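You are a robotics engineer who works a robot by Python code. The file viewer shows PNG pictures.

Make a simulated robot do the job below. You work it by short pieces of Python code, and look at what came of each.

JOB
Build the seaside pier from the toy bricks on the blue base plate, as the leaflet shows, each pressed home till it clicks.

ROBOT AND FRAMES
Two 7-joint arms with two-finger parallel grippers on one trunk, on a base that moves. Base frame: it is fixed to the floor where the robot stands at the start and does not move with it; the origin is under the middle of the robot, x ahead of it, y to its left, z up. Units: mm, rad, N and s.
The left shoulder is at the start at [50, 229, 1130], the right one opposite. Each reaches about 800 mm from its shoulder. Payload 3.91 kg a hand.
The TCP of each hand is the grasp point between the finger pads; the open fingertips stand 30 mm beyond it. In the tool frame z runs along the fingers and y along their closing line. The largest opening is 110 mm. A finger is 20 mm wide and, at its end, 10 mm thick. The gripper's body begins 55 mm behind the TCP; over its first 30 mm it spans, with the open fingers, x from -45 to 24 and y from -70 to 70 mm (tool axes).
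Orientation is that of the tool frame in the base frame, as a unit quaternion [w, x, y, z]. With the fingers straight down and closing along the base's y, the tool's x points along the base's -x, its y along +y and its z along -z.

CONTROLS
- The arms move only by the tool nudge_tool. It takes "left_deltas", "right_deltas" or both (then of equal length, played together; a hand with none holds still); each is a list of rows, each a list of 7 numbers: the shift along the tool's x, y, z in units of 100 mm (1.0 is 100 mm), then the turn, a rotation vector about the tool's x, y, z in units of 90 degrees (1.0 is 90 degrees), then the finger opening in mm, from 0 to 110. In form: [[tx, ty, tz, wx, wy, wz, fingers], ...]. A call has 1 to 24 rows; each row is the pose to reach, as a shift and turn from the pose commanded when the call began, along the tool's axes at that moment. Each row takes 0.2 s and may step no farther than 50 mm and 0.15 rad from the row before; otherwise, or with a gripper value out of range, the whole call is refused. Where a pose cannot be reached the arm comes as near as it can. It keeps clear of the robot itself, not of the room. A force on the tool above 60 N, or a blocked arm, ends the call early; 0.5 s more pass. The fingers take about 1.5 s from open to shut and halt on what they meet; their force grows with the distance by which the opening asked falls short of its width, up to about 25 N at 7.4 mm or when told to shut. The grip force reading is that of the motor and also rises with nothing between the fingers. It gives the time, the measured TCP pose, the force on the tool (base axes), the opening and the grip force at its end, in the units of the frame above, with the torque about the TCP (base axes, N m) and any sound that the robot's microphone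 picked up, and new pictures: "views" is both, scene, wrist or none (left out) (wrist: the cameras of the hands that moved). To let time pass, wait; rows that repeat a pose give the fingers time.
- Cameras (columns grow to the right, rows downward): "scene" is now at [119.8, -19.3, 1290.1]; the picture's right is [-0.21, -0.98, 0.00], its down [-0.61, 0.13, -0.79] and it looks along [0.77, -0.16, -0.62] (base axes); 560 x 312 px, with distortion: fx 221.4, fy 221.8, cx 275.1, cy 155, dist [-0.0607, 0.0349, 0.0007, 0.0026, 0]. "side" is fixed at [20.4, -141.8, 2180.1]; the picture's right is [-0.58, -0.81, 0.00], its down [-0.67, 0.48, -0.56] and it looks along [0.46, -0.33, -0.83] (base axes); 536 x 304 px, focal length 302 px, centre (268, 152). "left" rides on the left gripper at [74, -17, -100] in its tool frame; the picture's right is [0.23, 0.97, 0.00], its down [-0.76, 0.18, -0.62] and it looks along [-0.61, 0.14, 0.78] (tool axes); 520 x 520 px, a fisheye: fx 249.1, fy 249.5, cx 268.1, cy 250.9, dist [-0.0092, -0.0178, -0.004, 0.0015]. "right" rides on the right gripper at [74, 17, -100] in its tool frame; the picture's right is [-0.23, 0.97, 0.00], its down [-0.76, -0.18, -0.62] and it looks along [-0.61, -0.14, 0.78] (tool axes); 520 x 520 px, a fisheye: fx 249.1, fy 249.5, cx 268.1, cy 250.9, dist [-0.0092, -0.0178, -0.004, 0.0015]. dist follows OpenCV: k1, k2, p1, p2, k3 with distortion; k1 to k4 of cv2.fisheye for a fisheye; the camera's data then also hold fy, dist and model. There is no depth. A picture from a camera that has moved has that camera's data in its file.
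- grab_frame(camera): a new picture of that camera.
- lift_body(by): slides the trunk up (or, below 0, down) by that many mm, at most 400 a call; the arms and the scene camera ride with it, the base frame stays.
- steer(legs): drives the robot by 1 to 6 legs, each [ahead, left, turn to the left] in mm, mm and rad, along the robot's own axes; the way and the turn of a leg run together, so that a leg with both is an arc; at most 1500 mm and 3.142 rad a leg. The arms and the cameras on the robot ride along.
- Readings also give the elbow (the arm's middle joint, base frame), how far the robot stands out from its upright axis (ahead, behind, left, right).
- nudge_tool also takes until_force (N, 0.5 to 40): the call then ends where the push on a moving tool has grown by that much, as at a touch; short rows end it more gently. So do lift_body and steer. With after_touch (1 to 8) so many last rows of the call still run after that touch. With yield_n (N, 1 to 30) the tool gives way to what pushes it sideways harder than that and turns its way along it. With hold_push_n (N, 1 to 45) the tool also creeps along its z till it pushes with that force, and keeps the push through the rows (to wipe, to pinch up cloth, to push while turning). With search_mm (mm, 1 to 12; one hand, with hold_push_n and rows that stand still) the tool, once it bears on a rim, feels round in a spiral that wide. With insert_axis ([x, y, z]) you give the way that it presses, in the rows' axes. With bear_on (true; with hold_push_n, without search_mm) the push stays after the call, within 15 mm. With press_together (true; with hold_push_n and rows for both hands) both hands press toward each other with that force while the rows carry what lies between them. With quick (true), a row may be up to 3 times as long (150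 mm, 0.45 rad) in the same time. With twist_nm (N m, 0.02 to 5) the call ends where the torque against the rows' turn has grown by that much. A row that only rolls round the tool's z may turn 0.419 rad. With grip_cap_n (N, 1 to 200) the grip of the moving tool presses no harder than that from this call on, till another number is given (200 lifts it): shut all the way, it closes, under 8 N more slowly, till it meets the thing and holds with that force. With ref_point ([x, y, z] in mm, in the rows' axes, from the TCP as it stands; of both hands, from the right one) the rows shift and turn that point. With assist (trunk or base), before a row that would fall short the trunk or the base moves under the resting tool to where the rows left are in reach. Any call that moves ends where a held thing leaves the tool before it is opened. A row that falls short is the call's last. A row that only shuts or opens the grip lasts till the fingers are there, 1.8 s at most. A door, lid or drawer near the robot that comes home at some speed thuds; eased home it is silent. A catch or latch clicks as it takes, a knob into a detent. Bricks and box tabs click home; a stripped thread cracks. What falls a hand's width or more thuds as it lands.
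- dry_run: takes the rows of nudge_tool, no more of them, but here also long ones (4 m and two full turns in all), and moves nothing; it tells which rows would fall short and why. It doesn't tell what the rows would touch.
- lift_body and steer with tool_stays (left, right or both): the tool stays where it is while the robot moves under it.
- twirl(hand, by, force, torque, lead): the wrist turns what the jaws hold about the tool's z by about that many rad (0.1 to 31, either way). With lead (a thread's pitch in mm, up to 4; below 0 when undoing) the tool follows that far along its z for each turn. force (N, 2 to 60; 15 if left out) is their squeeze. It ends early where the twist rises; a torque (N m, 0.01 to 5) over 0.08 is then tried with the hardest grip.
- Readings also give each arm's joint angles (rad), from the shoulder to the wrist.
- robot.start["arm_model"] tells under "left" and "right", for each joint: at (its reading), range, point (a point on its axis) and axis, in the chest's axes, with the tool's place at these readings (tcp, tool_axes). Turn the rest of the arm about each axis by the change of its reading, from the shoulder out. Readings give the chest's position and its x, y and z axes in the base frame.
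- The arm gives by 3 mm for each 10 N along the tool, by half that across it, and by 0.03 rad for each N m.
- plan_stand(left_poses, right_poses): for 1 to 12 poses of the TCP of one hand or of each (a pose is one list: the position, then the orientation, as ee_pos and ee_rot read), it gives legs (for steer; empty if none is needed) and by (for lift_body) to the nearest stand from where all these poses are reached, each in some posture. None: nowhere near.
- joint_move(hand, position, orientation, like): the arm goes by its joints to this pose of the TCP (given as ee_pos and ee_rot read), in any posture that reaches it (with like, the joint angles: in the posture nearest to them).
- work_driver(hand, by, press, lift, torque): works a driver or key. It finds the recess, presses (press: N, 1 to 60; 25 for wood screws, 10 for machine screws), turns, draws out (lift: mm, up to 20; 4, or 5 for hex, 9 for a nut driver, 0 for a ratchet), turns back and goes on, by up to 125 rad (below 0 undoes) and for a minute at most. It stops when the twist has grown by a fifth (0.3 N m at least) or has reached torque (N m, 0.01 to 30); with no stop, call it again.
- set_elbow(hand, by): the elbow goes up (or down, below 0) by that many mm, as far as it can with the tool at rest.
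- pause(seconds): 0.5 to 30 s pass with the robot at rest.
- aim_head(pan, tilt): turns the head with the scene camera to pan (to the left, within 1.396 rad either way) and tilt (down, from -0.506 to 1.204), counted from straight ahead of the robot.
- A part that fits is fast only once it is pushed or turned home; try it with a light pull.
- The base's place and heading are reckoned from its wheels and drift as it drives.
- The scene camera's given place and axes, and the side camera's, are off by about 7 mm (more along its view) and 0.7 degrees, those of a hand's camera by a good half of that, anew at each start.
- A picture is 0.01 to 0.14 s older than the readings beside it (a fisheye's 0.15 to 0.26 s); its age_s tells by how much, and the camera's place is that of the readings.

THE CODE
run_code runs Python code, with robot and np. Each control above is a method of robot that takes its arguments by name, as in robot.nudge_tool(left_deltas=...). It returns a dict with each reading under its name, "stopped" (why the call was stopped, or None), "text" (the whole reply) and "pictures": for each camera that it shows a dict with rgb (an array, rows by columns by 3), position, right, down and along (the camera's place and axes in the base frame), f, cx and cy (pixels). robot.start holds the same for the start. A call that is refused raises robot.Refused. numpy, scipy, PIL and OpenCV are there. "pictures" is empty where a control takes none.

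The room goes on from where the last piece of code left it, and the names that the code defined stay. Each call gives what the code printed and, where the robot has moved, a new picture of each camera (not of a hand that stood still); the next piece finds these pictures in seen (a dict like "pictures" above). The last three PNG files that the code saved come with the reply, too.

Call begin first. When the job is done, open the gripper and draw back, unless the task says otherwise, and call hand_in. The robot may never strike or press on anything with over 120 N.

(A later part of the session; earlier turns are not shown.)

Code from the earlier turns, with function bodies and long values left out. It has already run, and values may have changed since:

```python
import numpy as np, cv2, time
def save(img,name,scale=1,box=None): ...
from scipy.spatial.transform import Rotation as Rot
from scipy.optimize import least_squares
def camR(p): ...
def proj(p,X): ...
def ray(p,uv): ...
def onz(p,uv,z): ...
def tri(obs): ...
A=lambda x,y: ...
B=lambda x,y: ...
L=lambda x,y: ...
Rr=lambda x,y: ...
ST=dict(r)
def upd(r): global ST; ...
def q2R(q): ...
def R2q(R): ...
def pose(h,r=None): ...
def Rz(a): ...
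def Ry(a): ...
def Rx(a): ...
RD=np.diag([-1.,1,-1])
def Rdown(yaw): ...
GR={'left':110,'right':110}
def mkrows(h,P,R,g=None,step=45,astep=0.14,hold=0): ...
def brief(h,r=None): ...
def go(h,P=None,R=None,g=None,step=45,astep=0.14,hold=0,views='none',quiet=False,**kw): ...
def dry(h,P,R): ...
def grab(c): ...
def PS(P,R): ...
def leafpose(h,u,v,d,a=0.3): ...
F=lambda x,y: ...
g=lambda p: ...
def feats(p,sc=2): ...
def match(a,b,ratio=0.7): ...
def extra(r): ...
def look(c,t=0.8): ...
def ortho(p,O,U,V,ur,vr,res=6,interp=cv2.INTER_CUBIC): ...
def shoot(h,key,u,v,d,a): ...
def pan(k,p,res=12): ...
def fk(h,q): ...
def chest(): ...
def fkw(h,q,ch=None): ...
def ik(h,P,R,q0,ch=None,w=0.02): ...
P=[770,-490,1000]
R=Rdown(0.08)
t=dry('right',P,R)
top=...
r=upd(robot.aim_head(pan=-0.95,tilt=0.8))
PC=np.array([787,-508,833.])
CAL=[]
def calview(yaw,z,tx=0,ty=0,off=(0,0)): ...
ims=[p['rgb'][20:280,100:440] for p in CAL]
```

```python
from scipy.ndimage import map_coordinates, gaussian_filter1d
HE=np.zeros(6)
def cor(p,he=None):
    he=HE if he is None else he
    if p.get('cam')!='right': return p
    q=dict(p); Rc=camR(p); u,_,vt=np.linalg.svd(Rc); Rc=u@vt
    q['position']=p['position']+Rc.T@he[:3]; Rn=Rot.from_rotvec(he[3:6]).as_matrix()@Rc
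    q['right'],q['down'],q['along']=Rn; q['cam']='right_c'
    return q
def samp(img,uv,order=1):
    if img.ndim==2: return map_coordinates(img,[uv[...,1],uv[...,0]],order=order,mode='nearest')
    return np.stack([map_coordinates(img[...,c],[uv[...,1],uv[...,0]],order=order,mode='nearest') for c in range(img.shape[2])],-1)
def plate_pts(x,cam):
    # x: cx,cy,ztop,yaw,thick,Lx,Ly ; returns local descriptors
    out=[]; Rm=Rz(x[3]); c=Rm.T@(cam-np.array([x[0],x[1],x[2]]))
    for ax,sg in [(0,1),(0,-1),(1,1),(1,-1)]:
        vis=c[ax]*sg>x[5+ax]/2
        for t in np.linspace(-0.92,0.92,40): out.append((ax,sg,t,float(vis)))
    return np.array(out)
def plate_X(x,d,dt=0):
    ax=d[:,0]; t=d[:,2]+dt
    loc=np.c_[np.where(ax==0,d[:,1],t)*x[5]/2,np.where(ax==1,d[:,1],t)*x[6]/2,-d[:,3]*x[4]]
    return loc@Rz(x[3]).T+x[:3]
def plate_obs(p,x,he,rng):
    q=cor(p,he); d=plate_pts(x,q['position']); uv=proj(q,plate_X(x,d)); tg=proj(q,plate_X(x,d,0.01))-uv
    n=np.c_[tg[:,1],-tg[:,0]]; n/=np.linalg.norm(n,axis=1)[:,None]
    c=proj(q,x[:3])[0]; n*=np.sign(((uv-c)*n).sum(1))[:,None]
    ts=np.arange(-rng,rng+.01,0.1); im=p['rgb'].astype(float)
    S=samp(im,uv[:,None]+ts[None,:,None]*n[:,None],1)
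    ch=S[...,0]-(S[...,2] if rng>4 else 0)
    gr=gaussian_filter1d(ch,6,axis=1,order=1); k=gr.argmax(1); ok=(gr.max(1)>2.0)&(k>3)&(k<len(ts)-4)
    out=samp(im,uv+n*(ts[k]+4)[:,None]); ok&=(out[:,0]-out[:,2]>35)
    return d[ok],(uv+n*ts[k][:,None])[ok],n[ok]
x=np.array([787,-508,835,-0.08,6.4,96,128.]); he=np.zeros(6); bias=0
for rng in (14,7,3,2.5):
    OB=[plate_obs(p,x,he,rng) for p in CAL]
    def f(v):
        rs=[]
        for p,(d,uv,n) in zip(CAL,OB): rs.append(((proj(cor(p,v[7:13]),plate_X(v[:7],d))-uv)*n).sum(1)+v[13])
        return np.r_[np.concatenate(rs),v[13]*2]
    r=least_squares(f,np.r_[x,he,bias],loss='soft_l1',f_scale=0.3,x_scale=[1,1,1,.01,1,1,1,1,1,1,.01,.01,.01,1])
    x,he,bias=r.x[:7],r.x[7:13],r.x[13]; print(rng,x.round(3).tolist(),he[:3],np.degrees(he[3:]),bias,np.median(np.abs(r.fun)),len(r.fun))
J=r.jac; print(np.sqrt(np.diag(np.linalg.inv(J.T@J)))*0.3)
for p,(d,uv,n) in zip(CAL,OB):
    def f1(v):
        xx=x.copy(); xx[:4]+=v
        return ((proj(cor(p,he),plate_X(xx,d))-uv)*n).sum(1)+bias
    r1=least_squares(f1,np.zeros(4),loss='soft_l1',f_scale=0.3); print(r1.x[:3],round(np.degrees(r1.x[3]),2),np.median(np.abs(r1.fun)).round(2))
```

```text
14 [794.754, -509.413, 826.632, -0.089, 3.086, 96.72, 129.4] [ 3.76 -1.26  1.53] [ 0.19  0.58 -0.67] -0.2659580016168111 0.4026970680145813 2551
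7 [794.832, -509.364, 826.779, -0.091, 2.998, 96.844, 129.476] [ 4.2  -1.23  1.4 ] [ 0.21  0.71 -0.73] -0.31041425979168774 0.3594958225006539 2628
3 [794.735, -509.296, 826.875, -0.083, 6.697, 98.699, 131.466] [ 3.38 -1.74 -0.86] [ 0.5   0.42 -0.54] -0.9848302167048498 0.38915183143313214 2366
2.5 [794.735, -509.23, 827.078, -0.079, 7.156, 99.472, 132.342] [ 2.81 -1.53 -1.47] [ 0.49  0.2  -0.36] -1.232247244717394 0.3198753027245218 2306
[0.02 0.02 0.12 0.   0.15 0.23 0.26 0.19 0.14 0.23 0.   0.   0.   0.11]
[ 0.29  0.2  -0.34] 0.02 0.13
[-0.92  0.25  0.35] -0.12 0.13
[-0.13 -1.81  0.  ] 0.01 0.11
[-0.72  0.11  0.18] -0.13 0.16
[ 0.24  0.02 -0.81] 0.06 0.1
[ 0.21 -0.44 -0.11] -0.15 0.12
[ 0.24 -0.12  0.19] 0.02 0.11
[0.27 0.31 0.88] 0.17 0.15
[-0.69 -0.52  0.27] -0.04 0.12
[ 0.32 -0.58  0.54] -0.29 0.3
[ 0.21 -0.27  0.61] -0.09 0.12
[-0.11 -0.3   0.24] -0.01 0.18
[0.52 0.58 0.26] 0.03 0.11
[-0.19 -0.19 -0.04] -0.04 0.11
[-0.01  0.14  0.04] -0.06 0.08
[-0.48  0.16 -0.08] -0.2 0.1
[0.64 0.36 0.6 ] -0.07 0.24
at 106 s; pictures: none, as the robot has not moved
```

```python
HE=he.copy(); XP=x.copy(); BIAS=bias
def plate_delta(p,x0=None,nfree=4):
    x0=XP if x0 is None else x0; v=np.zeros(4)
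    for rng in (5,2.5):
        xx=x0.copy(); xx[:4]+=v
        d,uv,n=plate_obs(p,xx,HE,rng)
        def f1(v):
            xx=x0.copy(); xx[:4]+=v
            return ((proj(cor(p),plate_X(xx,d))-uv)*n).sum(1)+BIAS
        v=least_squares(f1,v,loss='soft_l1',f_scale=0.3).x
    return v
def rel(h,d=(0,0,0),w=(0,0,0),g=None,n=1,hold=0,**kw):
    # shift d and turn w given in base axes, from the commanded pose
    p0,R0=pose(h)
    if g is not None: GR[h]=g
    dt=R0.T@np.array(d,float)/100; wt=R0.T@np.array(w,float)/(np.pi/2)
    rows=[[float(v) for v in list(dt*i/n)+list(wt*i/n)+[GR[h]]] for i in range(1,n+1)]
    return upd(robot.nudge_tool(**{h+'_deltas':rows+[rows[-1]]*hold},views='none',**kw))
go('right',[790,-508,900],Rdown(-0.08))
cmd=np.zeros(3); base=None
for d in [(0,0,0),(0,0,0),(1,0,0),(1,0,0),(0,1,0),(0,1,0),(-2,0,0),(0,-2,0),(0,0,-3),(0,0,3),(0,0,20),(0,0,-20),(0.4,0,0),(0.4,0,0),(0,0.4,0),(0,0.4,0)]:
    rel('right',d); cmd+=d; p=look('right',1.0); v=plate_delta(p); P,R=p['tcp']
    if base is None: base=P.copy()
    print(cmd,'read-cmd',P-base-cmd,'rot',(1000*Rot.from_matrix(R@Rdown(-0.08).T).as_rotvec()).round(1),'plate',v[:3],round(1000*v[3],1),'img-cmd',P-base-cmd-v[:3],ST['chest position'])
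```

```text
right t=107.7 p=[ 789.9 -507.8  901.1] z=[-0.  0. -1.] yaw=-0.076 F=[-0.1 -0.1  0.9] w=109.9 gf=0.0 stop=None []
[0. 0. 0.] read-cmd [0. 0. 0.] rot [2.1 1.9 2. ] plate [-0.32 -0.36  1.43] -2.3 img-cmd [ 0.32  0.36 -1.43] [225.7, -103.8, 1208.8]
[0. 0. 0.] read-cmd [0. 0. 0.] rot [2.1 1.9 2. ] plate [-0.32 -0.36  1.42] -2.2 img-cmd [ 0.32  0.36 -1.42] [225.7, -103.8, 1208.8]
[1. 0. 0.] read-cmd [ 1.   0.9 -1. ] rot [2.1 1.9 2. ] plate [ 0.39 -0.57  0.41] 0.8 img-cmd [ 0.61  1.47 -1.41] [225.7, -103.8, 1208.8]
[2. 0. 0.] read-cmd [ 0.9  0.4 -1.4] rot [2.1 1.9 2. ] plate [0.65 0.39 1.16] -0.7 img-cmd [ 0.25  0.01 -2.56] [225.7, -103.8, 1208.8]
[2. 1. 0.] read-cmd [ 2.2 -0.1 -0.9] rot [2.1 1.9 2. ] plate [0.65 0.48 0.73] -0.1 img-cmd [ 1.55 -0.58 -1.63] [225.7, -103.8, 1208.8]
[2. 2. 0.] read-cmd [ 0.5  0.4 -1.3] rot [2.1 1.9 2. ] plate [0.57 0.7  1.08] -1.1 img-cmd [-0.07 -0.3  -2.38] [225.7, -103.8, 1208.8]
[0. 2. 0.] read-cmd [ 0.3  0.1 -1.4] rot [2.1 1.9 2. ] plate [ 1.41 -0.6   1.07] 0.1 img-cmd [-1.11  0.7  -2.47] [225.7, -103.8, 1208.8]
[0. 0. 0.] read-cmd [ 0.4  0.6 -0.9] rot [2.1 1.9 2. ] plate [-0.32  0.27  0.05] -0.3 img-cmd [ 0.72  0.33 -0.95] [225.7, -103.8, 1208.8]
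[ 0.  0. -3.] read-cmd [ 0.5 -0.6 -1.2] rot [2.1 1.9 2. ] plate [0.16 0.66 0.09] -0.1 img-cmd [ 0.34 -1.26 -1.29] [225.7, -103.8, 1208.8]
[0. 0. 0.] read-cmd [ 0.9  0.8 -1. ] rot [2.1 1.9 2. ] plate [-0.53 -0.57 -0.2 ] -1.3 img-cmd [ 1.43  1.37 -0.8 ] [225.7, -103.8, 1208.8]
[ 0.  0. 20.] read-cmd [ 1.  -0.2 -1.4] rot [2.1 1.9 2. ] plate [0.02 1.   0.28] 0.5 img-cmd [ 0.98 -1.2  -1.68] [225.7, -103.9, 1208.8]
[0. 0. 0.] read-cmd [ 0.1  0.5 -1.4] rot [2.1 1.9 2. ] plate [-0.25 -0.55 -0.06] -3.6 img-cmd [ 0.35  1.05 -1.34] [225.7, -103.8, 1208.8]
[0.4 0.  0. ] read-cmd [-0.3  0.5 -1.4] rot [2.1 1.9 2. ] plate [-0.3  -0.52 -0.06] -3.3 img-cmd [-0.    1.02 -1.34] [225.7, -103.8, 1208.8]
[0.8 0.  0. ] read-cmd [ 1.3 -0.4 -0.1] rot [2.1 1.9 2. ] plate [-0.03  0.03  0.76] -1.2 img-cmd [ 1.33 -0.43 -0.86] [225.7, -103.8, 1208.8]
[0.8 0.4 0. ] read-cmd [ 1.3 -0.9 -0.1] rot [2.1 1.9 2. ] plate [-0.03  0.12  0.8 ] -1.4 img-cmd [ 1.33 -1.02 -0.9 ] [225.7, -103.8, 1208.8]
[0.8 0.8 0. ] read-cmd [-0.  -0.4  0.2] rot [2.1 1.9 2. ] plate [-0.62  0.08  1.32] -0.9 img-cmd [ 0.62 -0.48 -1.12] [225.7, -103.8, 1208.8]
at 131 s; pictures: scene, right, side
```

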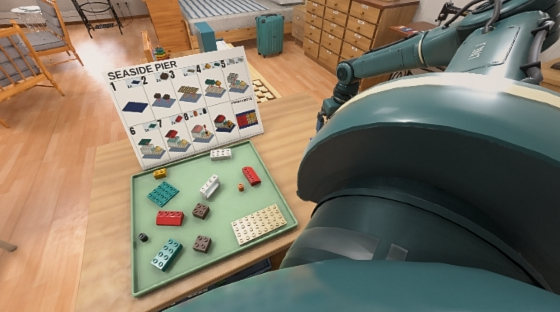

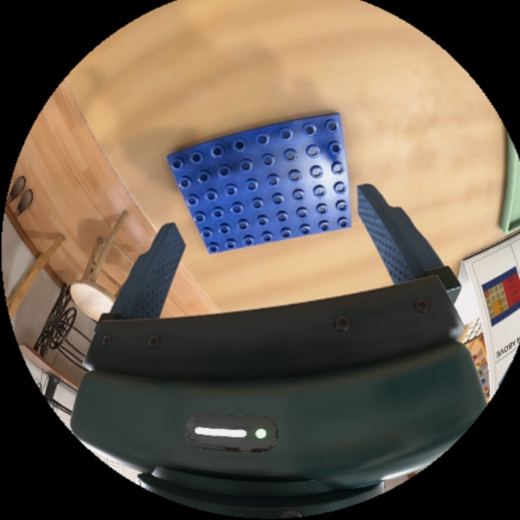

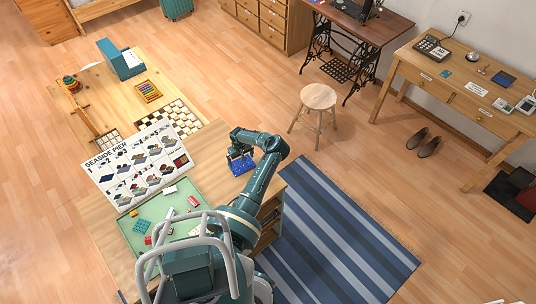

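```python
cmd=np.zeros(3); base=None; TS=[]
for d in [(0,0,0),(1,0,0),(1,0,0),(1,0,0),(0,1,0),(0,1,0),(0,1,0),(-3,0,0),(0,-3,0),(0,0,-3),(0,0,3),(0.3,0,0),(0.3,0,0),(0.3,0,0),(0.3,0,0),(0.3,0,0)]:
    rel('right',d); cmd+=d; p=look('right',1.0); v=plate_delta(p); P,R=p['tcp']; TS.append(p)
    if base is None: base=P.copy(); c0=p['position'].copy(); v0=v.copy(); C0=camR(p)
    print(cmd,'tcp',P-base,'cam',p['position']-c0,'img',p['position']-c0-(v-v0)[:3],'rot',(1000*Rot.from_matrix(camR(p).T@C0).as_rotvec()).round(1),round(1000*v[3],1),ST['right_joint angles'])
```

```text
[0. 0. 0.] tcp [0. 0. 0.] cam [0. 0. 0.] img [0. 0. 0.] rot [ 0. -0. -0.] -0.7 [0.642, 1.791, -1.276, 1.464, 1.861, -0.986, 0.274]
[1. 0. 0.] tcp [0. 0. 0.] cam [0. 0. 0.] img [ 0.01 -0.01  0.04] rot [-0. -0.  0.] -1.0 [0.642, 1.791, -1.276, 1.464, 1.861, -0.986, 0.274]
[2. 0. 0.] tcp [ 1.9  0.7 -1.3] cam [ 3.4  1.3 -0.7] img [1.58 0.48 0.2 ] rot [0.4 1.6 1. ] -0.2 [0.642, 1.787, -1.272, 1.461, 1.857, -0.99, 0.276]
[3. 0. 0.] tcp [ 2.9 -0.7 -1.1] cam [ 4.2 -0.7 -1.5] img [2.26 0.16 0.07] rot [ 0.8 -0.1  0.2] -1.0 [0.642, 1.785, -1.272, 1.456, 1.857, -0.993, 0.272]
[3. 1. 0.] tcp [1.9 2.7 1.1] cam [ 2.6  0.7 -1.9] img [2.7  1.47 0.07] rot [-0.7  0.3 -0.4] -1.2 [0.642, 1.784, -1.269, 1.457, 1.855, -0.995, 0.276]
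[3. 2. 0.] tcp [ 3.7  4.  -0.7] cam [ 3.8  2.2 -1.5] img [1.97 2.56 0.12] rot [ 0.3 -0.5 -0.7] -1.4 [0.642, 1.784, -1.269, 1.463, 1.852, -0.993, 0.281]
[3. 3. 0.] tcp [ 3.5  4.1 -1.3] cam [ 3.1  4.4 -1.5] img [2.6  3.88 0.16] rot [-0.9  0.8 -1.3] -2.1 [0.642, 1.784, -1.267, 1.464, 1.85, -0.995, 0.284]
[0. 3. 0.] tcp [ 1.1  3.5 -0.7] cam [ 0.8  3.3 -0.8] img [-0.53  2.87  0.08] rot [ 0.7 -0.3 -0.7] -1.1 [0.641, 1.792, -1.272, 1.475, 1.854, -0.986, 0.286]
[0. 0. 0.] tcp [ 1.2  1.4 -1.1] cam [0.4 0.8 0.2] img [-0.77  0.28 -0.19] rot [ 1.3 -1.4  0.3] -1.3 [0.641, 1.792, -1.276, 1.468, 1.859, -0.984, 0.276]
[ 0.  0. -3.] tcp [ 0.6  1.7 -4.3] cam [ 0.3  0.4 -3.1] img [-0.63  0.29 -3.13] rot [ 1.2 -0.1  0.5] -0.7 [0.637, 1.787, -1.281, 1.464, 1.859, -0.979, 0.276]
[0. 0. 0.] tcp [-0.7  0.9 -0.6] cam [0.1 0.1 0.1] img [-0.66  0.28 -0.14] rot [ 1.2 -0.7  0.6] -0.8 [0.639, 1.792, -1.276, 1.468, 1.859, -0.984, 0.276]
[0.3 0.  0. ] tcp [-0.7  0.9 -0.6] cam [0.1 0.1 0.1] img [-0.68  0.3  -0.14] rot [ 1.2 -0.7  0.6] -0.7 [0.639, 1.792, -1.276, 1.468, 1.859, -0.984, 0.276]
[0.6 0.  0. ] tcp [-0.8  0.9 -0.6] cam [0.1 0.1 0.1] img [-0.68  0.28 -0.13] rot [ 1.2 -0.7  0.6] -1.0 [0.639, 1.792, -1.276, 1.468, 1.859, -0.984, 0.276]
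[0.9 0.  0. ] tcp [-0.8  0.9 -0.6] cam [0.1 0.1 0.1] img [-0.68  0.28 -0.15] rot [ 1.2 -0.7  0.6] -0.7 [0.639, 1.792, -1.276, 1.468, 1.859, -0.984, 0.276]
[1.2 0.  0. ] tcp [ 2.8  0.4 -1.1] cam [ 1.4 -0.4 -0.8] img [ 0.66 -0.22  0.11] rot [1.1 2.  2.8] 1.2 [0.641, 1.789, -1.274, 1.463, 1.859, -0.988, 0.274]
[1.5 0.  0. ] tcp [ 2.8  0.3 -1.1] cam [ 1.4 -0.4 -0.7] img [ 0.67 -0.3   0.11] rot [1.  2.  2.7] 1.4 [0.641, 1.791, -1.274, 1.463, 1.859, -0.988, 0.274]
at 154 s; pictures: scene, side
```

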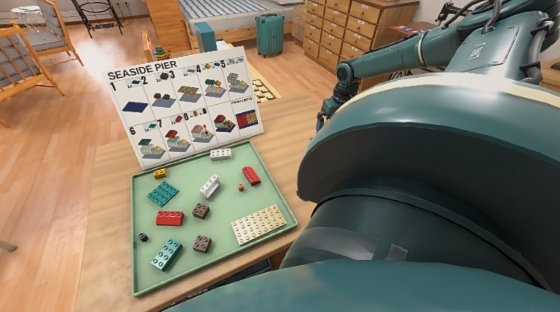

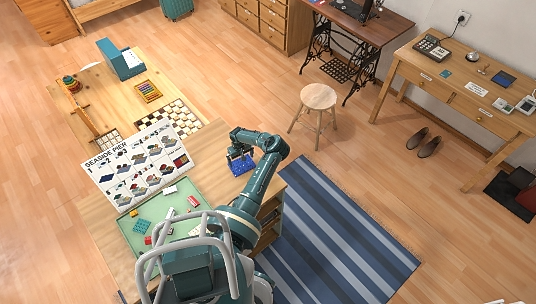

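```python
al=CAL+TS[2:11]
RTC=Rot.from_matrix([p['tcp'][1].T@camR(p).T for p in al]); RTCm=RTC.mean(); print('rot noise',(1000*(RTC*RTCm.inv()).as_rotvec()).std(0)); RTC=RTCm.as_matrix()
pt=np.array([RTC@camR(p)@(p['position']-p['tcp'][0]) for p in al]); print(pt.mean(0),pt.std(0)); PTC=np.array([74,17,-100.]); print(RTC.T.round(4).tolist())
rawpose=pose
EST={}
def orthoR(M):
    u,_,vt=np.linalg.svd(M); return u@vt
def est_reset():
    P,R=rawpose('right'); EST.update(P=P,R=R,vp=0.7,vr=9.,fresh=True)
def pose(h,r=None):
    if h=='right' and r is None and EST: return EST['P'].copy(),EST['R'].copy()
    return rawpose(h,r)
def fuse(P,R,vp,vr):
    k=EST['vp']/(EST['vp']+vp); EST['P']=EST['P']+k*(P-EST['P']); EST['vp']*=1-k
    k=EST['vr']/(EST['vr']+vr); w=Rot.from_matrix(R@EST['R'].T).as_rotvec(); EST['R']=Rot.from_rotvec(k*w).as_matrix()@EST['R']; EST['vr']*=1-k
def brief(h,r=None):
    r=r or ST
    p,R=rawpose(h,r); pe,Re=pose(h)
    return f"{h} t={r['time_s']} read={p} est={pe} z={np.round(Re[:,2],3).tolist()} yaw={np.arctan2(-Re[1,0],-Re[0,0]):.3f} F={np.array(r[h+'_contact_force'])} w={r[h+'_grip_width']} gf={r[h+'_grasp_force']} stop={r.get('stopped')}"
def nudge(h,rows,views='none',**kw):
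    p0,R0=pose(h)
    r=upd(robot.nudge_tool(**{h+'_deltas':rows},views=views,**kw))
    if h=='right':
        l=np.array(rows[-1]); P=p0+R0@l[:3]*100; R=R0@Rot.from_rotvec(l[3:6]*np.pi/2).as_matrix()
        pr,Rr_=rawpose(h)
        if r['stopped'] or 'hold_push_n' in kw or np.linalg.norm(pr-P)>5 or Rot.from_matrix(Rr_@R.T).magnitude()>0.03: est_reset()
        else:
            dd=np.linalg.norm(l[:3]*100); da=np.linalg.norm(l[3:6]*np.pi/2)
            if dd>0.01 or da>1e-4: EST.update(P=P,R=R,vp=EST['vp']+0.05+(dd*0.004)**2+(da*0.5)**2,vr=EST['vr']+0.3+(dd*0.008)**2+(da*2)**2,fresh=True)
    return r
def go(h,P=None,R=None,g=None,step=45,astep=0.14,hold=0,views='none',quiet=False,**kw):
    if g is not None: GR[h]=g
    p0,R0=pose(h)
    if P is None: P=p0
    if R is None: R=R0
    for _ in range(6):
        rows=mkrows(h,P,R,g,step,astep,hold)
        last=len(rows)<=24
        r=nudge(h,rows[:24],views=views if last else 'none',**kw)
        if last or r['stopped']: break
    if not quiet or r['stopped'] or extra(r): print(brief(h),extra(r))
    return r
def rel(h,d=(0,0,0),w=(0,0,0),g=None,**kw):
    p0,R0=pose(h); return go(h,p0+np.array(d,float),Rot.from_rotvec(w).as_matrix()@R0,g,**kw)
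def look(c='right',t=0.8):
    if t: upd(robot.pause(seconds=t))
    p=grab(c); p['cam']=c
    if c in('left','right'): p['w']=ST[c+'_grip_width']; p['tcp']=rawpose(c)
    if c=='right':
        Rt=orthoR(camR(p).T@RTC.T); Pt=p['position']-Rt@PTC
        p['raw']=(p['position'].copy(),camR(p))
        if EST['fresh']:
            fuse(Pt,Rt,0.55,1.2); fuse(*rawpose(c),0.65,12.); EST['fresh']=False
        P,R=pose(c); p['tcp']=(P,R); p['position']=P+R@PTC; p['right'],p['down'],p['along']=(R@RTC).T
    return p
est_reset(); look()
SV=[]
go('right',[770,-400,1020],Rdown(0.08))
for P,yaw in [([700,-190,1000],0.1),([640,-170,960],0.5),([640,-20,960],0.5),([750,0,960],0.3),([780,-130,960],0.1)]:
    t=dry('right',P,Rdown(yaw))
    if 'every row' not in t: print(P,t); continue
    go('right',P,Rdown(yaw)); SV.append(look()); print(ST['right_joint angles'],ST['right_elbow'])
save(top(cor(SV[0]),(710,-70),835,(210,180),3.5),'a.png')
save(np.vstack([np.hstack([p['rgb'][:300] for p in SV[1:3]]),np.hstack([p['rgb'][:300] for p in SV[3:5]])]),'b.png',1.7)
```

```text
rot noise [1.25 1.15 1.38]
[  74.02   16.43 -101.11] [0.99 1.29 0.97]
[[-0.2274, 0.9738, 0.0004], [-0.7618, -0.1777, -0.6229], [-0.6066, -0.1419, 0.7823]]
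right t=155.7 read=[ 770.  -397.7 1017.9] est=[ 770. -400. 1020.] z=[-0.0, 0.0, -1.0] yaw=0.080 F=[-0.6  0.2 -0.1] w=109.9 gf=0.1 stop=None []
right t=157.4 read=[ 700.6 -186.6  997.1] est=[ 700. -190. 1000.] z=[0.0, -0.0, -1.0] yaw=0.100 F=[-0.3 -0.4 -0.2] w=109.9 gf=0.1 stop=None []
[0.75, 1.302, -0.735, 2.178, 1.424, -1.712, 1.265] [618.4, -474.7, 1148.7]
right t=159.2 read=[ 640.1 -169.1  959.6] est=[ 640. -170.  960.] z=[-0.0, -0.0, -1.0] yaw=0.500 F=[ 0.5 -0.8  0.4] w=109.9 gf=0.1 stop=None []
[0.705, 1.271, -0.857, 2.351, 1.323, -1.641, 1.063] [619.1, -467.6, 1132.6]
right t=161.2 read=[641.9 -19.8 960.9] est=[640. -20. 960.] z=[0.0, -0.0, -1.0] yaw=0.500 F=[ 0.6 -0.5  0.5] w=109.9 gf=0.0 stop=None []
[1.04, 0.73, -1.138, 2.03, 1.246, -1.787, 1.258] [677.7, -310.8, 1090.2]
right t=163.0 read=[751.4   0.9 958.3] est=[750.  -0. 960.] z=[0.0, -0.0, -1.0] yaw=0.300 F=[ 0.2 -0.3  0.3] w=109.9 gf=0.0 stop=None []
[1.112, 0.663, -1.101, 1.614, 1.215, -1.752, 1.114] [686.9, -287.0, 1104.2]
right t=164.8 read=[ 779.4 -130.6  959.5] est=[ 780. -130.  960.] z=[0.0, 0.0, -1.0] yaw=0.100 F=[-0.4 -0.2 -0.5] w=109.9 gf=0.1 stop=None []
[0.995, 1.047, -1.014, 1.784, 1.309, -1.67, 1.127] [658.8, -406.4, 1123.6]
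at 166 s; pictures: scene, right, side, a.png, b.png
```

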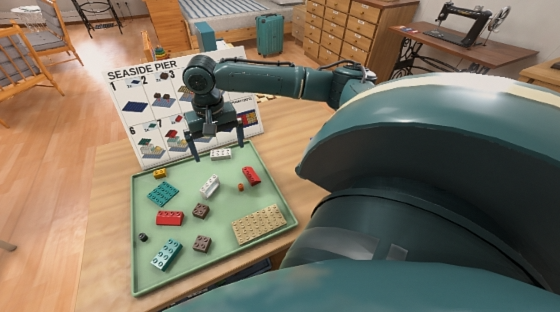

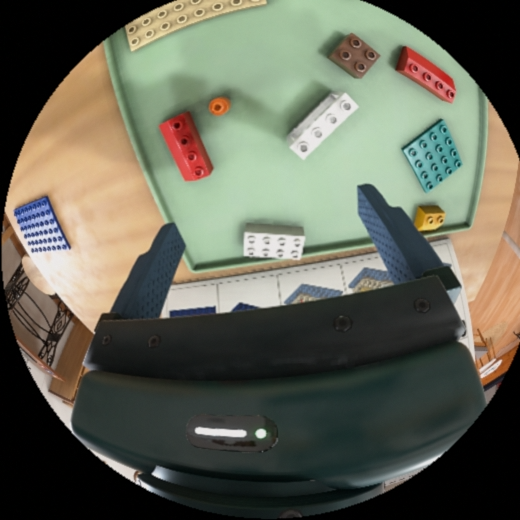

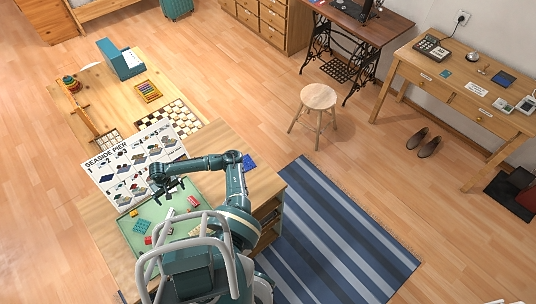

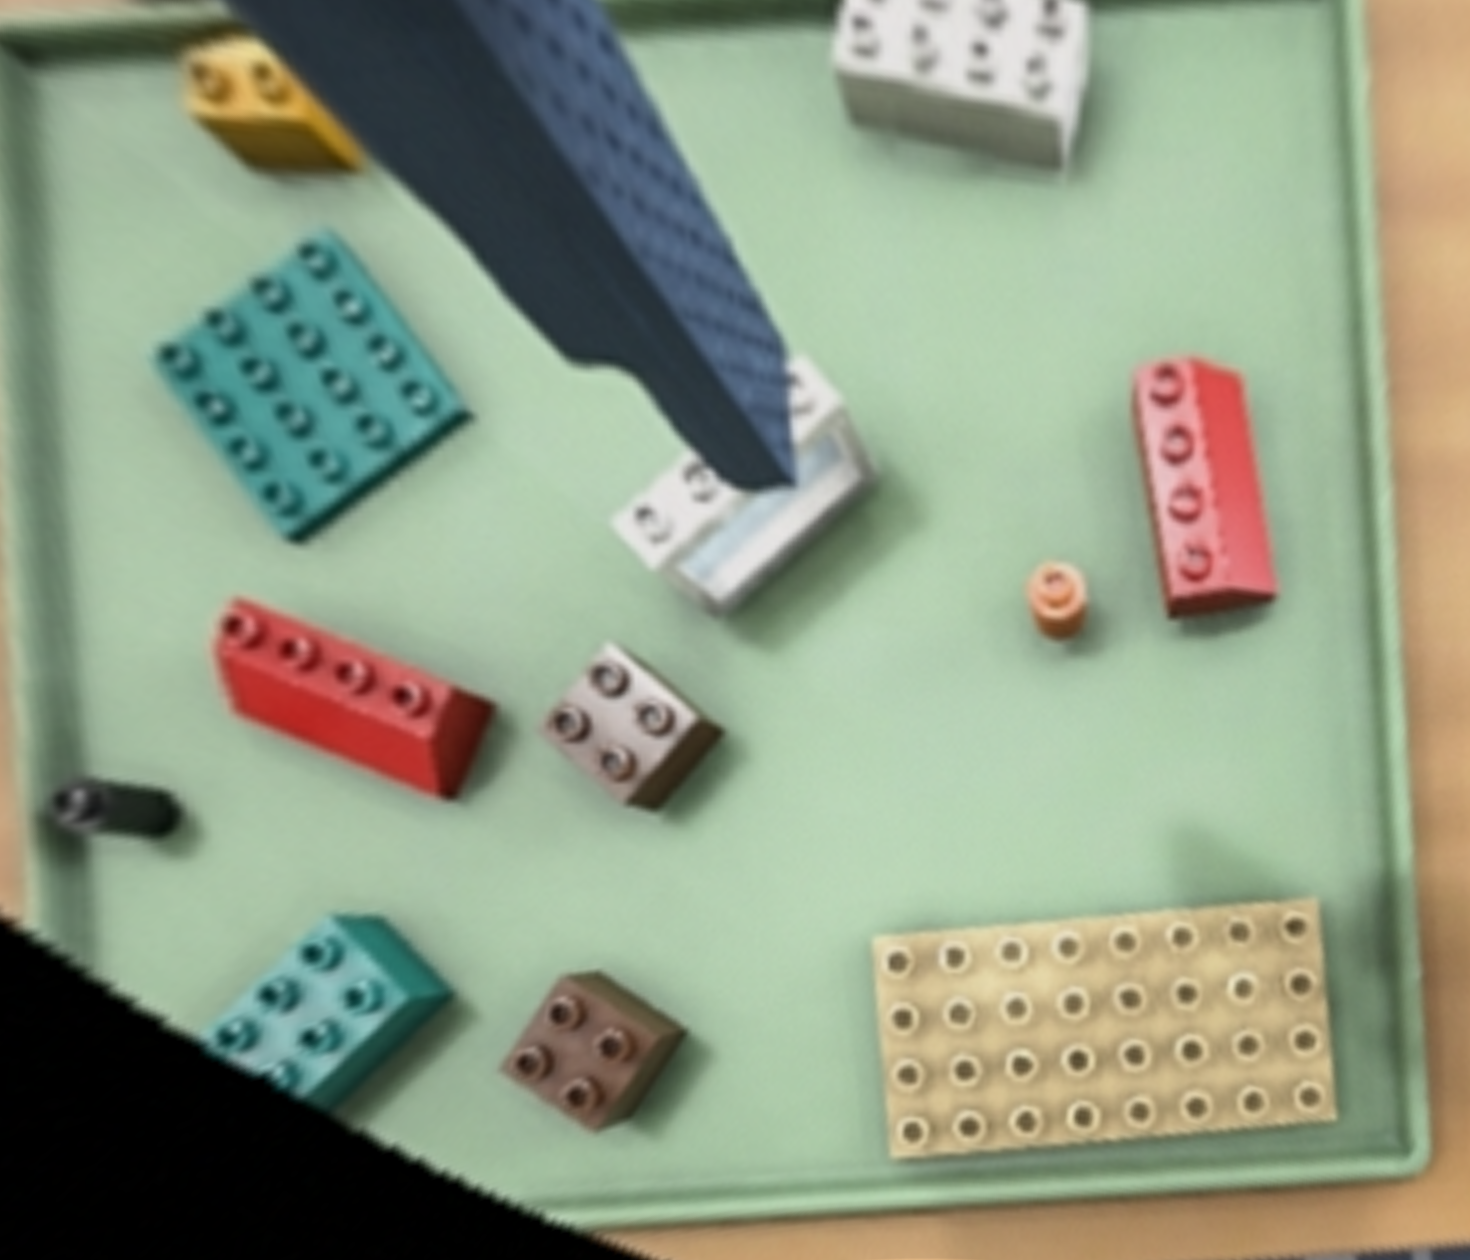

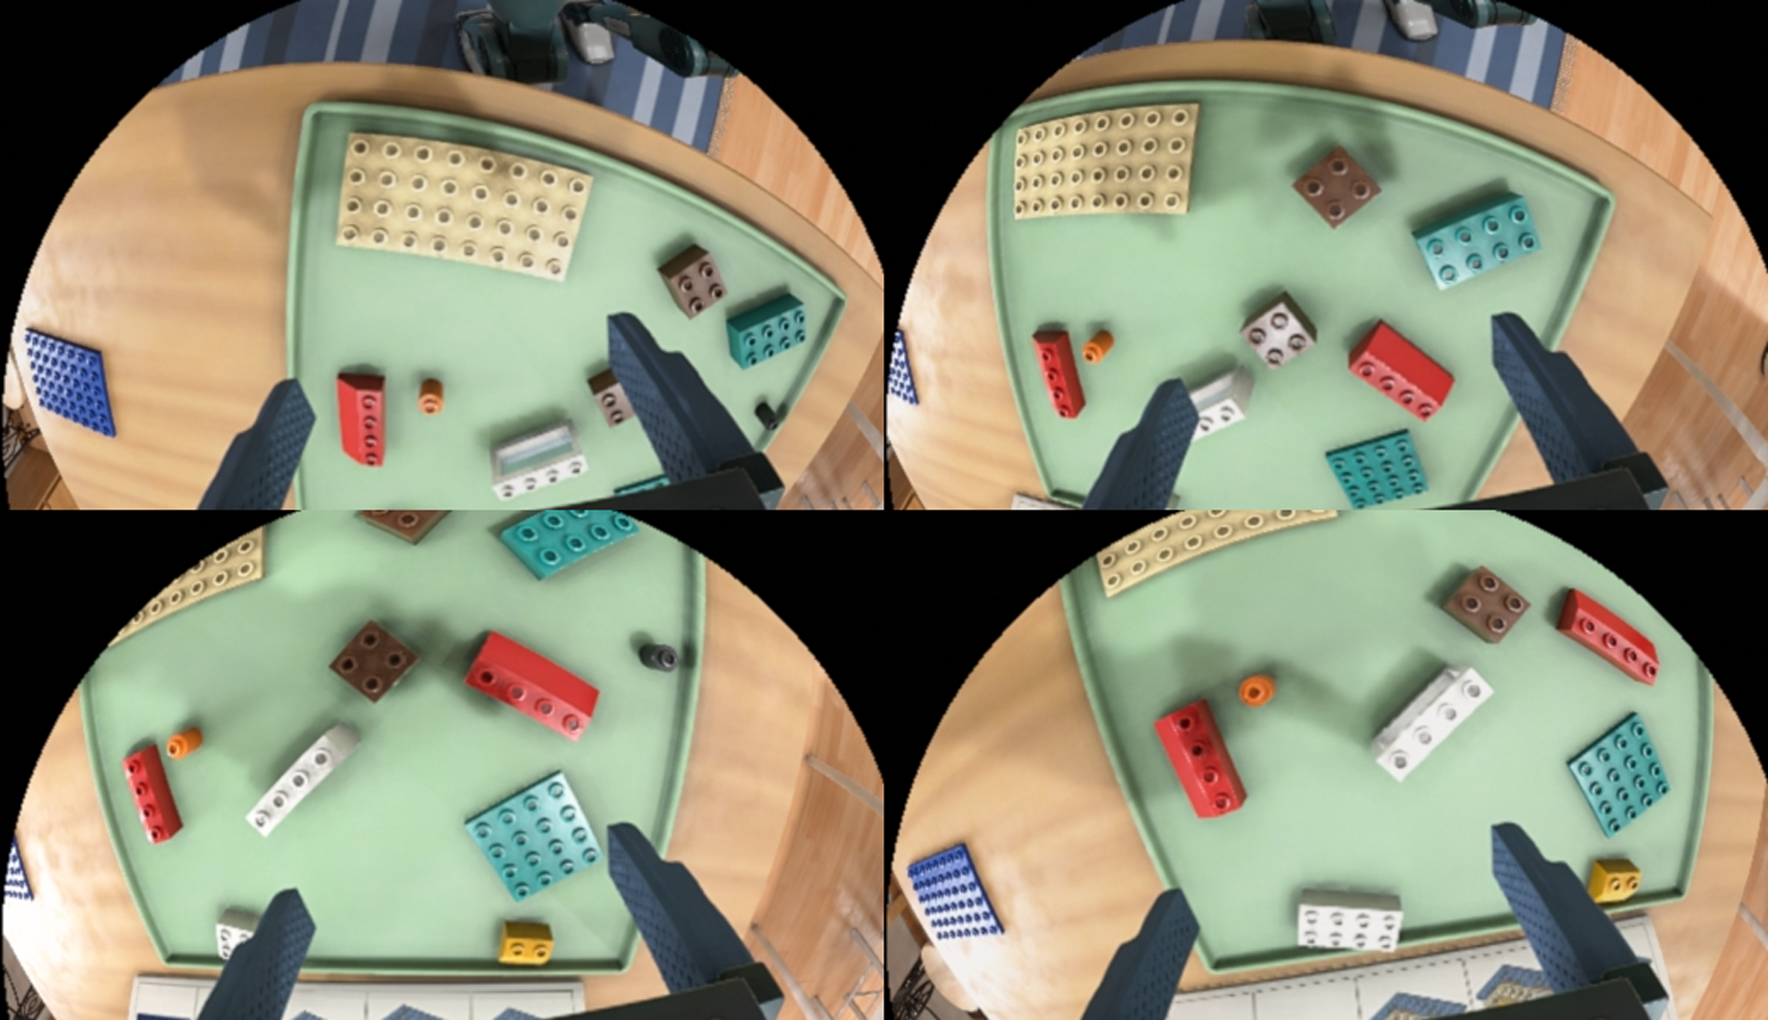

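```python
from scipy.spatial import ConvexHull
G=dict(pitch=16.,gap=0.2,sr=4.7,si=3.0,sh=4.4,H=19.2,PH=6.4,lip=3.6)
def hull(V):
    e=ConvexHull(V).equations; return np.unique(np.round(e,6),axis=0)
def make(kind,nx,ny,h):
    P=G['pitch']; a=nx*P/2-G['gap']/2; b=ny*P/2-G['gap']/2; sr,si,sh=G['sr'],G['si'],G['sh']
    pts=[];tg=[];ty=[]; solids=[]
    def line(A,B,t=0):
        A=np.array(A,float);B=np.array(B,float);L=np.linalg.norm(B-A); n=max(1,int((L-2)/1.2))
        for u in (np.arange(n)+.5)/n*(L-2)+1: pts.append(A+(B-A)*u/L); tg.append((B-A)/L); ty.append(t)
    def circ(c,r,t,n):
        for u in np.arange(n)*2*np.pi/n: pts.append(np.array(c)+[r*np.cos(u),r*np.sin(u),0]); tg.append([-np.sin(u),np.cos(u),0]); ty.append(t)
    def cyl(c,r,z0,z1,n=16):
        u=np.arange(n)*2*np.pi/n; return np.vstack([np.c_[c[0]+r*np.cos(u),c[1]+r*np.sin(u),np.full(n,z)] for z in(z0,z1)])
    studs=[((i-(nx-1)/2)*P,(j-(ny-1)/2)*P) for i in range(nx) for j in range(ny)]
    if kind=='round':
        circ((0,0,0),a,0,40); circ((0,0,h),a,0,40); V=cyl((0,0),a,0,h,32)
    else:
        prof=[(-a,0),(a,0),(a,h),(-a,h)]
        if kind=='slope': prof=[(-a,0),(a,0),(a,G['lip']),(0,h),(-a,h)]; studs=[c for c in studs if c[0]<0]
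        for k,(u,z) in enumerate(prof):
            u2,z2=prof[(k+1)%len(prof)]
            line((u,-b,z),(u,b,z))
            for y in(-b,b): line((u,y,z),(u2,y,z2))
        V=np.array([(u,y,z) for u,z in prof for y in(-b,b)])
    solids.append(hull(V))
    for c in studs:
        circ((*c,h+sh),sr,1,16); circ((*c,h+sh),si,2,12); circ((*c,h),sr,3,16)
    return dict(kind=kind,nx=nx,ny=ny,h=h,a=a,b=b,pts=np.array(pts),tg=np.array(tg,float),ty=np.array(ty),solids=solids,studs=np.array(studs))
def models():
    H,PH=G['H'],G['PH']
    return dict(base=make('box',8,6,PH),b1=make('box',2,2,H),b2=make('box',2,2,H),tan=make('box',8,4,PH),teal=make('box',4,2,H),yel=make('slope',2,2,H),
      win=make('box',4,1,2*H),white=make('box',4,2,H),roof=make('box',4,4,PH),r1=make('slope',2,4,H),r2=make('slope',2,4,H),black=make('round',1,1,H),orange=make('round',1,1,H))
M=models()
def hidden_by(m,T,C,X,eps=0.15):
    # is the segment C->X blocked by model m at pose T=(p,R)
    c=T[1].T@(C-T[0]); x=(X-T[0])@T[1]; d=x-c; hid=np.zeros(len(X),bool)
    for e in m['solids']:
        n=e[:,:3]; num=-(n@c+e[:,3]+eps); den=d@n.T
        with np.errstate(divide='ignore',invalid='ignore'): t=num/den
        t0=np.where(den<0,t,-np.inf).max(1); t1=np.where(den>0,t,np.inf).min(1)
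        hid|=(np.maximum(t0,0)<np.minimum(t1,1))
    if len(m.get('studs',[])):
        z0,z1=m['h'],m['h']+G['sh']-eps
        ta=np.clip((z1-c[2])/d[:,2],0,1); tb=np.clip((z0-c[2])/d[:,2],0,1); lo=np.minimum(ta,tb); hi=np.maximum(ta,tb)
        dd=(d[:,:2]**2).sum(1)+1e-9
        for sxy in m['studs']:
            o=sxy-c[:2]; t=np.clip(d[:,:2]@o/dd,lo,hi)
            hid|=(hi>lo)&(((d[:,:2]*t[:,None]-o)**2).sum(1)<(G['sr']-eps)**2)
    return hid
def finger_model(w,mg=1.0):
    sol=[]
    for sg in(1,-1):
        sol.append(hull(np.array([(x,sg*(w/2+y),z) for x in(-10-mg,10+mg) for y,z in[(-mg,30+mg),(10+mg,30+mg),(20+mg,-5),(22+mg,-60),(-mg,-60)]])))
    sol.append(hull(np.array([(x,y,z) for x in(-45,26) for y in(-75,75) for z in(-53,-90)])))
    return dict(solids=sol)
def vis_pts(m,T,p,others=(),types=(0,1,2,3)):
    X=m['pts']@T[1].T+T[0]; D=m['tg']@T[1].T; C=p['position']; ty=m['ty']
    if m['kind']=='round':
        v=T[1].T@(C-T[0]); ang=np.arctan2(v[1],v[0]); da=np.arccos(m['a']/np.hypot(v[0],v[1]))
        ex=np.array([(m['a']*np.cos(ang+sg*da),m['a']*np.sin(ang+sg*da),z) for sg in(1,-1) for z in np.arange(1.5,m['h']-1,1.)])
        X=np.vstack([X,ex@T[1].T+T[0]]); D=np.vstack([D,np.tile(T[1][:,2],(len(ex),1))]); ty=np.r_[ty,np.zeros(len(ex),int)]
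    ok=np.isin(ty,types)&~hidden_by(m,T,C,X)
    for m2,T2 in others: ok&=~hidden_by(m2,T2,C,X)
    if 'tcp' in p: ok&=~hidden_by(finger_model(p['w']),p['tcp'],C,X,0)
    uv=proj(p,X); ok&=(uv[:,0]>3)&(uv[:,1]>3)&(uv[:,0]<516)&(uv[:,1]<516)&(np.hypot(uv[:,0]-p['cx'],uv[:,1]-p['cy'])<262)
    return (X[ok]-T[0])@T[1],D[ok]@T[1],ty[ok]
def grads(p):
    if 'gr' not in p:
        im=p['rgb'].astype(np.float32); im=np.sqrt(im*255+200)
        im=cv2.resize(im,None,fx=4,fy=4,interpolation=cv2.INTER_CUBIC); im=cv2.GaussianBlur(im,(0,0),1.6)
        p['gr']=(cv2.Sobel(im,-1,1,0,ksize=1)*2,cv2.Sobel(im,-1,0,1,ksize=1)*2)
    return p['gr']
def gsamp(p,uv,n):
    gx,gy=grads(p); u=((uv[...,0]+.5)*4-.5).astype(np.float32); v=((uv[...,1]+.5)*4-.5).astype(np.float32)
    a=cv2.remap(gx,u,v,cv2.INTER_LINEAR); b=cv2.remap(gy,u,v,cv2.INTER_LINEAR)
    return np.linalg.norm(a*n[...,0:1]+b*n[...,1:2],axis=-1)
def Tadd(T,v): return (T[0]+v[:3],Rot.from_rotvec(v[3:6]).as_matrix()@T[1])
def fit(m,T,pics,free=(0,1,5),others=(),rngs=(5,3,1.6,1.2),types=(0,1,2,3),prior=None,verbose=False):
    free=list(free); sc=np.array([1,1,1,.02,.02,.02])[free]; T0=T
    for rng in rngs:
        obs=[]
        for p in pics:
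            L,D,ty=vis_pts(m,T,p,others,types if rng<2.5 else (0,))
            if len(L)<3: continue
            uv=proj(p,L@T[1].T+T[0]); t=proj(p,(L+.1*D)@T[1].T+T[0])-uv; n=np.c_[t[:,1],-t[:,0]]; n/=np.linalg.norm(n,axis=1)[:,None]+1e-12
            ts=np.arange(-rng,rng+.01,.1); S=gsamp(p,uv[:,None]+ts[None,:,None]*n[:,None],n[:,None])
            k=S.argmax(1); ok=(k>0)&(k<len(ts)-1)&(S.max(1)>3); w=np.sqrt(np.minimum(S.max(1),25)/25)
            obs.append((p,L[ok],(uv+n*ts[k][:,None])[ok],n[ok],w[ok],ty[ok]))
        def f(u):
            v=np.zeros(6); v[free]=u; Tn=Tadd(T,v)
            r=[w*((proj(p,L@Tn[1].T+Tn[0])-uv)*n).sum(1) for p,L,uv,n,w,ty in obs]
            return np.concatenate(r+[u/sc*1e-2])
        r=least_squares(f,np.zeros(len(free)),x_scale=sc,loss='cauchy',f_scale=max(0.4,rng/4))
        v=np.zeros(6); v[free]=r.x; T=Tadd(T,v)
    fit.info=(len(r.fun),round(float(np.median(np.abs(r.fun))),2))
    return T
def overlay(p,items,scale=7,box=None,pad=14,others=()):
    UV=[]
    for k,(m,T) in enumerate(items):
        L,D,ty=vis_pts(m,T,p,[it for j,it in enumerate(items) if j!=k]+list(others)); UV.append((proj(p,L@T[1].T+T[0]),ty))
    a=np.vstack([u for u,_ in UV])
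    if box is None: box=[max(0,int(a[:,0].min()-pad)),max(0,int(a[:,1].min()-pad)),int(a[:,0].max()+pad),int(a[:,1].max()+pad)]
    im=cv2.resize(p['rgb'][box[1]:box[3],box[0]:box[2]],None,fx=scale,fy=scale,interpolation=cv2.INTER_CUBIC)
    for k,(uv,ty) in enumerate(UV):
        for (u,v),t in zip(uv,ty):
            cv2.circle(im,(int(round(((u-box[0]+.5)*scale-.5)*8)),int(round(((v-box[1]+.5)*scale-.5)*8))),9,[(255,0,255),(0,255,255),(255,255,0),(0,255,0)][t],-1,cv2.LINE_AA,3)
    return im
def hcat(ims):
    H=max(i.shape[0] for i in ims); return np.hstack([np.pad(i,((0,H-i.shape[0]),(0,4),(0,0))) for i in ims])
def vcat(ims):
    W=max(i.shape[1] for i in ims); return np.vstack([np.pad(i,((0,4),(0,W-i.shape[1]),(0,0))) for i in ims])
def yawof(R): return float(np.arctan2(R[1,0],R[0,0]))
def Ts(T): return f"{T[0]} yaw={yawof(T[1]):.4f} tilt={np.round(T[1][:2,2]*1000,1)}"
SVc=[cor(p) for p in SV]
TT=(np.array([596.,-176,824]),Rz(0.085-np.pi/2))
TT=fit(M['tan'],TT,SVc[:3],free=(0,1,2,5),rngs=(8,5,3,1.6,1.2)); print(Ts(TT),fit.info)
for p in SVc[:3]: print(Ts(fit(M['tan'],TT,[p],free=(0,1,2,5),rngs=(3,1.6,1.2))),fit.info)
save(overlay(SVc[1],[(M['tan'],TT)],8),'a.png')
TB=(np.array([678.,-34,824]),Rz(0.85))
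TB=fit(M['b1'],TB,SVc[2:5],free=(0,1,2,5),rngs=(8,5,3,1.6,1.2)); print(Ts(TB),fit.info)
save(hcat([overlay(p,[(M['b1'],TB)],7) for p in SVc[2:5]]),'b.png')
```

```text
[ 596.38 -176.12  828.38] yaw=-1.4846 tilt=[0. 0.] (3187, 0.29)
[ 596.35 -175.35  829.12] yaw=-1.4836 tilt=[0. 0.] (1120, 0.24)
[ 596.44 -176.48  828.63] yaw=-1.4851 tilt=[0. 0.] (1257, 0.2)
[ 594.03 -176.67  827.21] yaw=-1.4858 tilt=[0. 0.] (1036, 0.23)
[678.4  -44.15 829.79] yaw=0.8492 tilt=[0. 0.] (665, 0.4)
at 166 s; pictures: a.png, b.png
```

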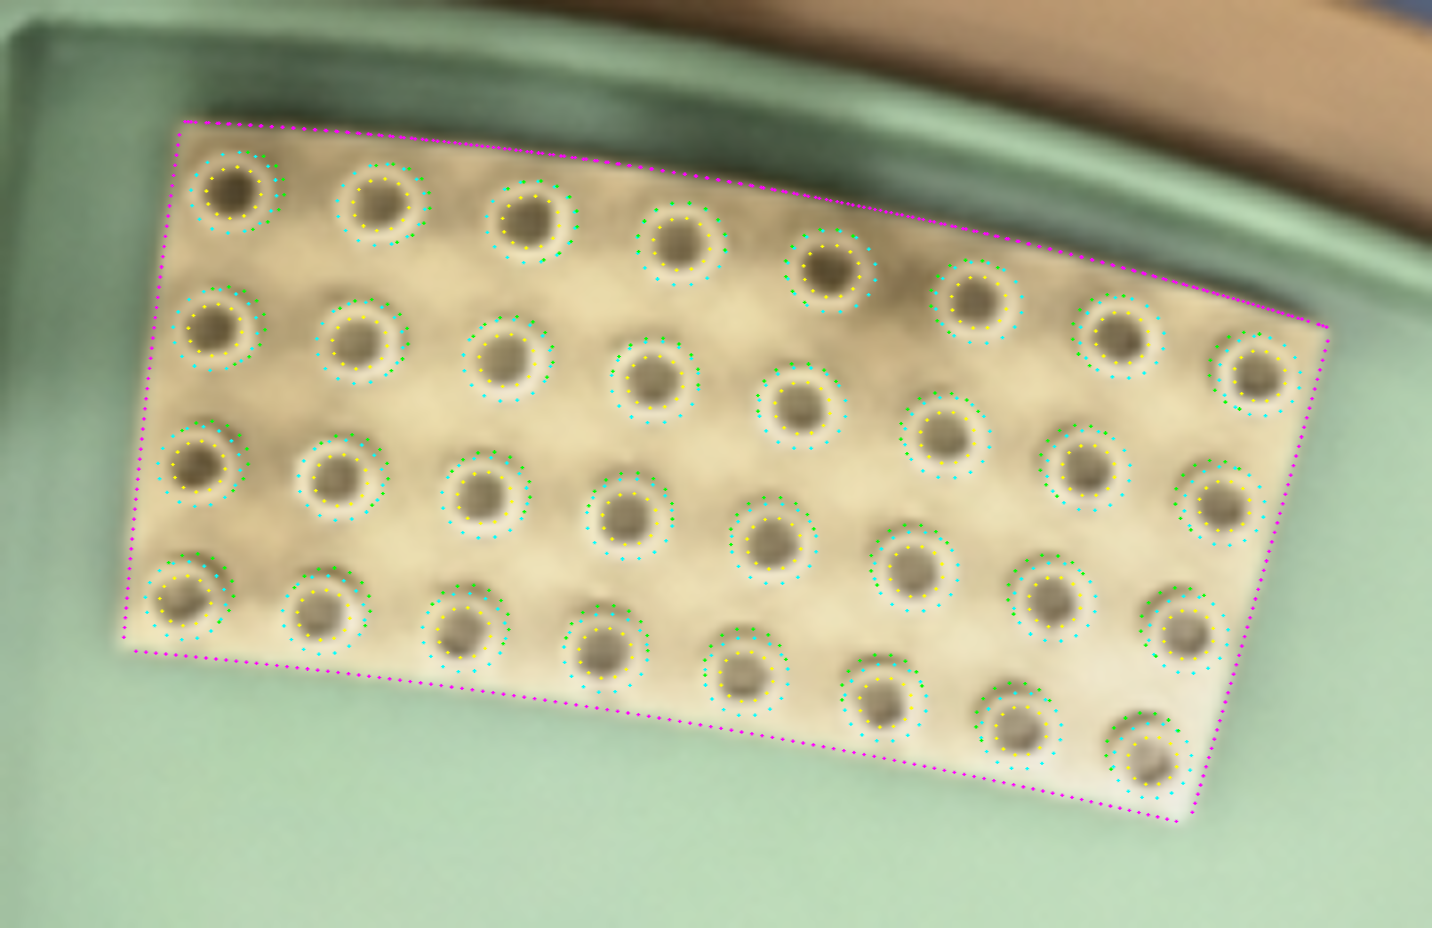

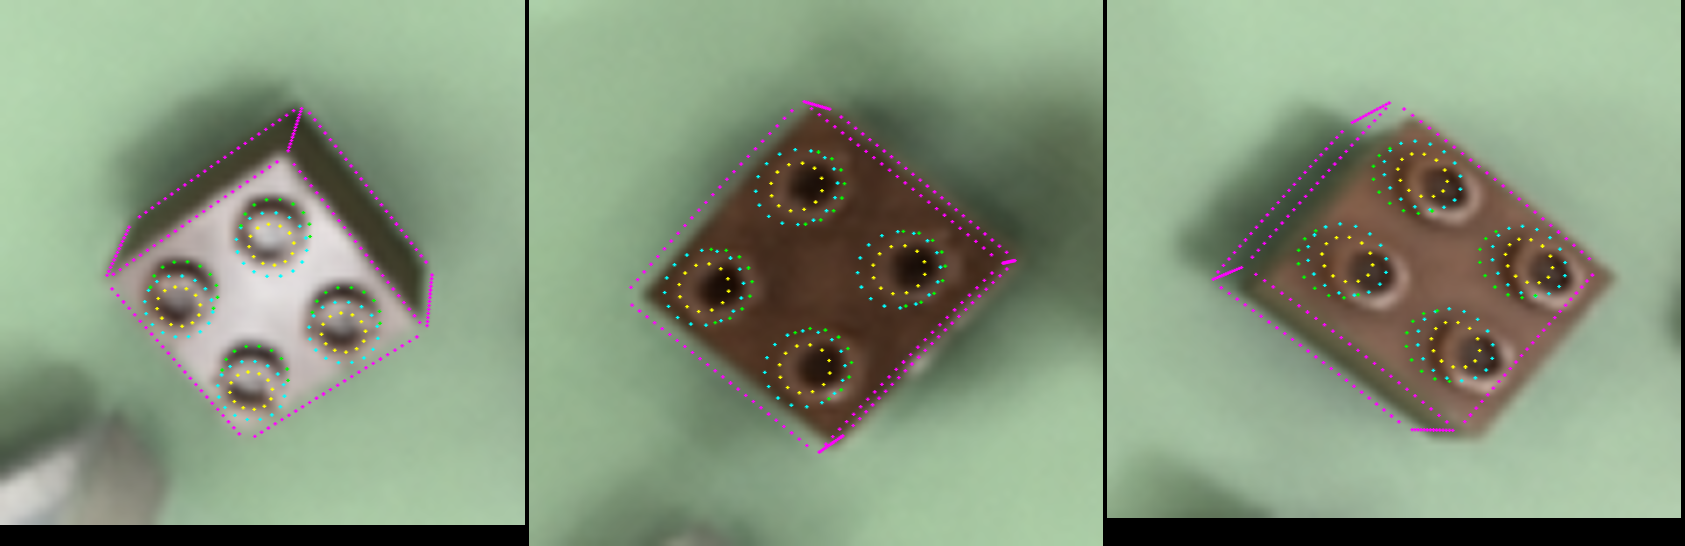

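```python
G['sh']=3.4; G['sr']=4.8; M=models()
def rawp(p):
    q=dict(p); q['position']=p['raw'][0]; q['right'],q['down'],q['along']=p['raw'][1]; return q
for p in SV: print(p['position']-p['raw'][0],(1000*Rot.from_matrix(camR(p).T@p['raw'][1]).as_rotvec()).round(1))
for nm,L in (('est',SVc),('raw',[cor(rawp(p)) for p in SV])):
    print(nm)
    for p in L[:3]: print(Ts(fit(M['tan'],TT,[p],free=(0,1,2,5),rngs=(3,1.6,1.2))),fit.info)
    for k in (0,2,3,4): print(Ts(fit(M['b1'],(np.array([678.4,-43,829]),TB[1]),[L[k]],free=(0,1,5),rngs=(6,4,3,1.6,1.2))),fit.info)
```

```text
[-0.07  0.79 -0.06] [0.6 1.  0.8]
[ 0.14  1.14 -0.68] [-0.1 -1.  -0.4]
[-0.31  0.26 -1.17] [-0.4 -0.7 -0.3]
[ 0.99  0.18 -0.4 ] [ 1.3  0.6 -0.7]
[ 1.11 -0.56 -0.62] [0.2 0.1 1.2]
est
[ 596.35 -175.34  829.33] yaw=-1.4836 tilt=[0. 0.] (1205, 0.24)
[ 596.47 -176.48  828.88] yaw=-1.4851 tilt=[0. 0.] (1288, 0.23)
[ 594.05 -176.86  827.5 ] yaw=-1.4858 tilt=[0. 0.] (1062, 0.24)
[680.5  -42.81 829.  ] yaw=0.8732 tilt=[0. 0.] (273, 0.3)
[678.37 -44.65 829.  ] yaw=0.8582 tilt=[0. 0.] (295, 0.35)
[678.21 -43.   829.  ] yaw=0.8613 tilt=[0. 0.] (264, 0.37)
[679.62 -41.18 829.  ] yaw=0.8596 tilt=[0. 0.] (243, 0.28)
raw
[ 596.7  -176.28  829.38] yaw=-1.4845 tilt=[0. 0.] (1204, 0.24)
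[ 596.1  -177.59  829.53] yaw=-1.4847 tilt=[0. 0.] (1289, 0.25)
[ 594.24 -177.06  828.56] yaw=-1.4855 tilt=[0. 0.] (1069, 0.24)
[680.94 -43.79 829.  ] yaw=0.8723 tilt=[0. 0.] (272, 0.3)
[678.99 -44.86 829.  ] yaw=0.8591 tilt=[0. 0.] (294, 0.35)
[677.38 -43.45 829.  ] yaw=0.8609 tilt=[0. 0.] (265, 0.38)
[678.59 -40.42 829.  ] yaw=0.8576 tilt=[0. 0.] (241, 0.24)
at 166 s; pictures: none, as the robot has not moved
```

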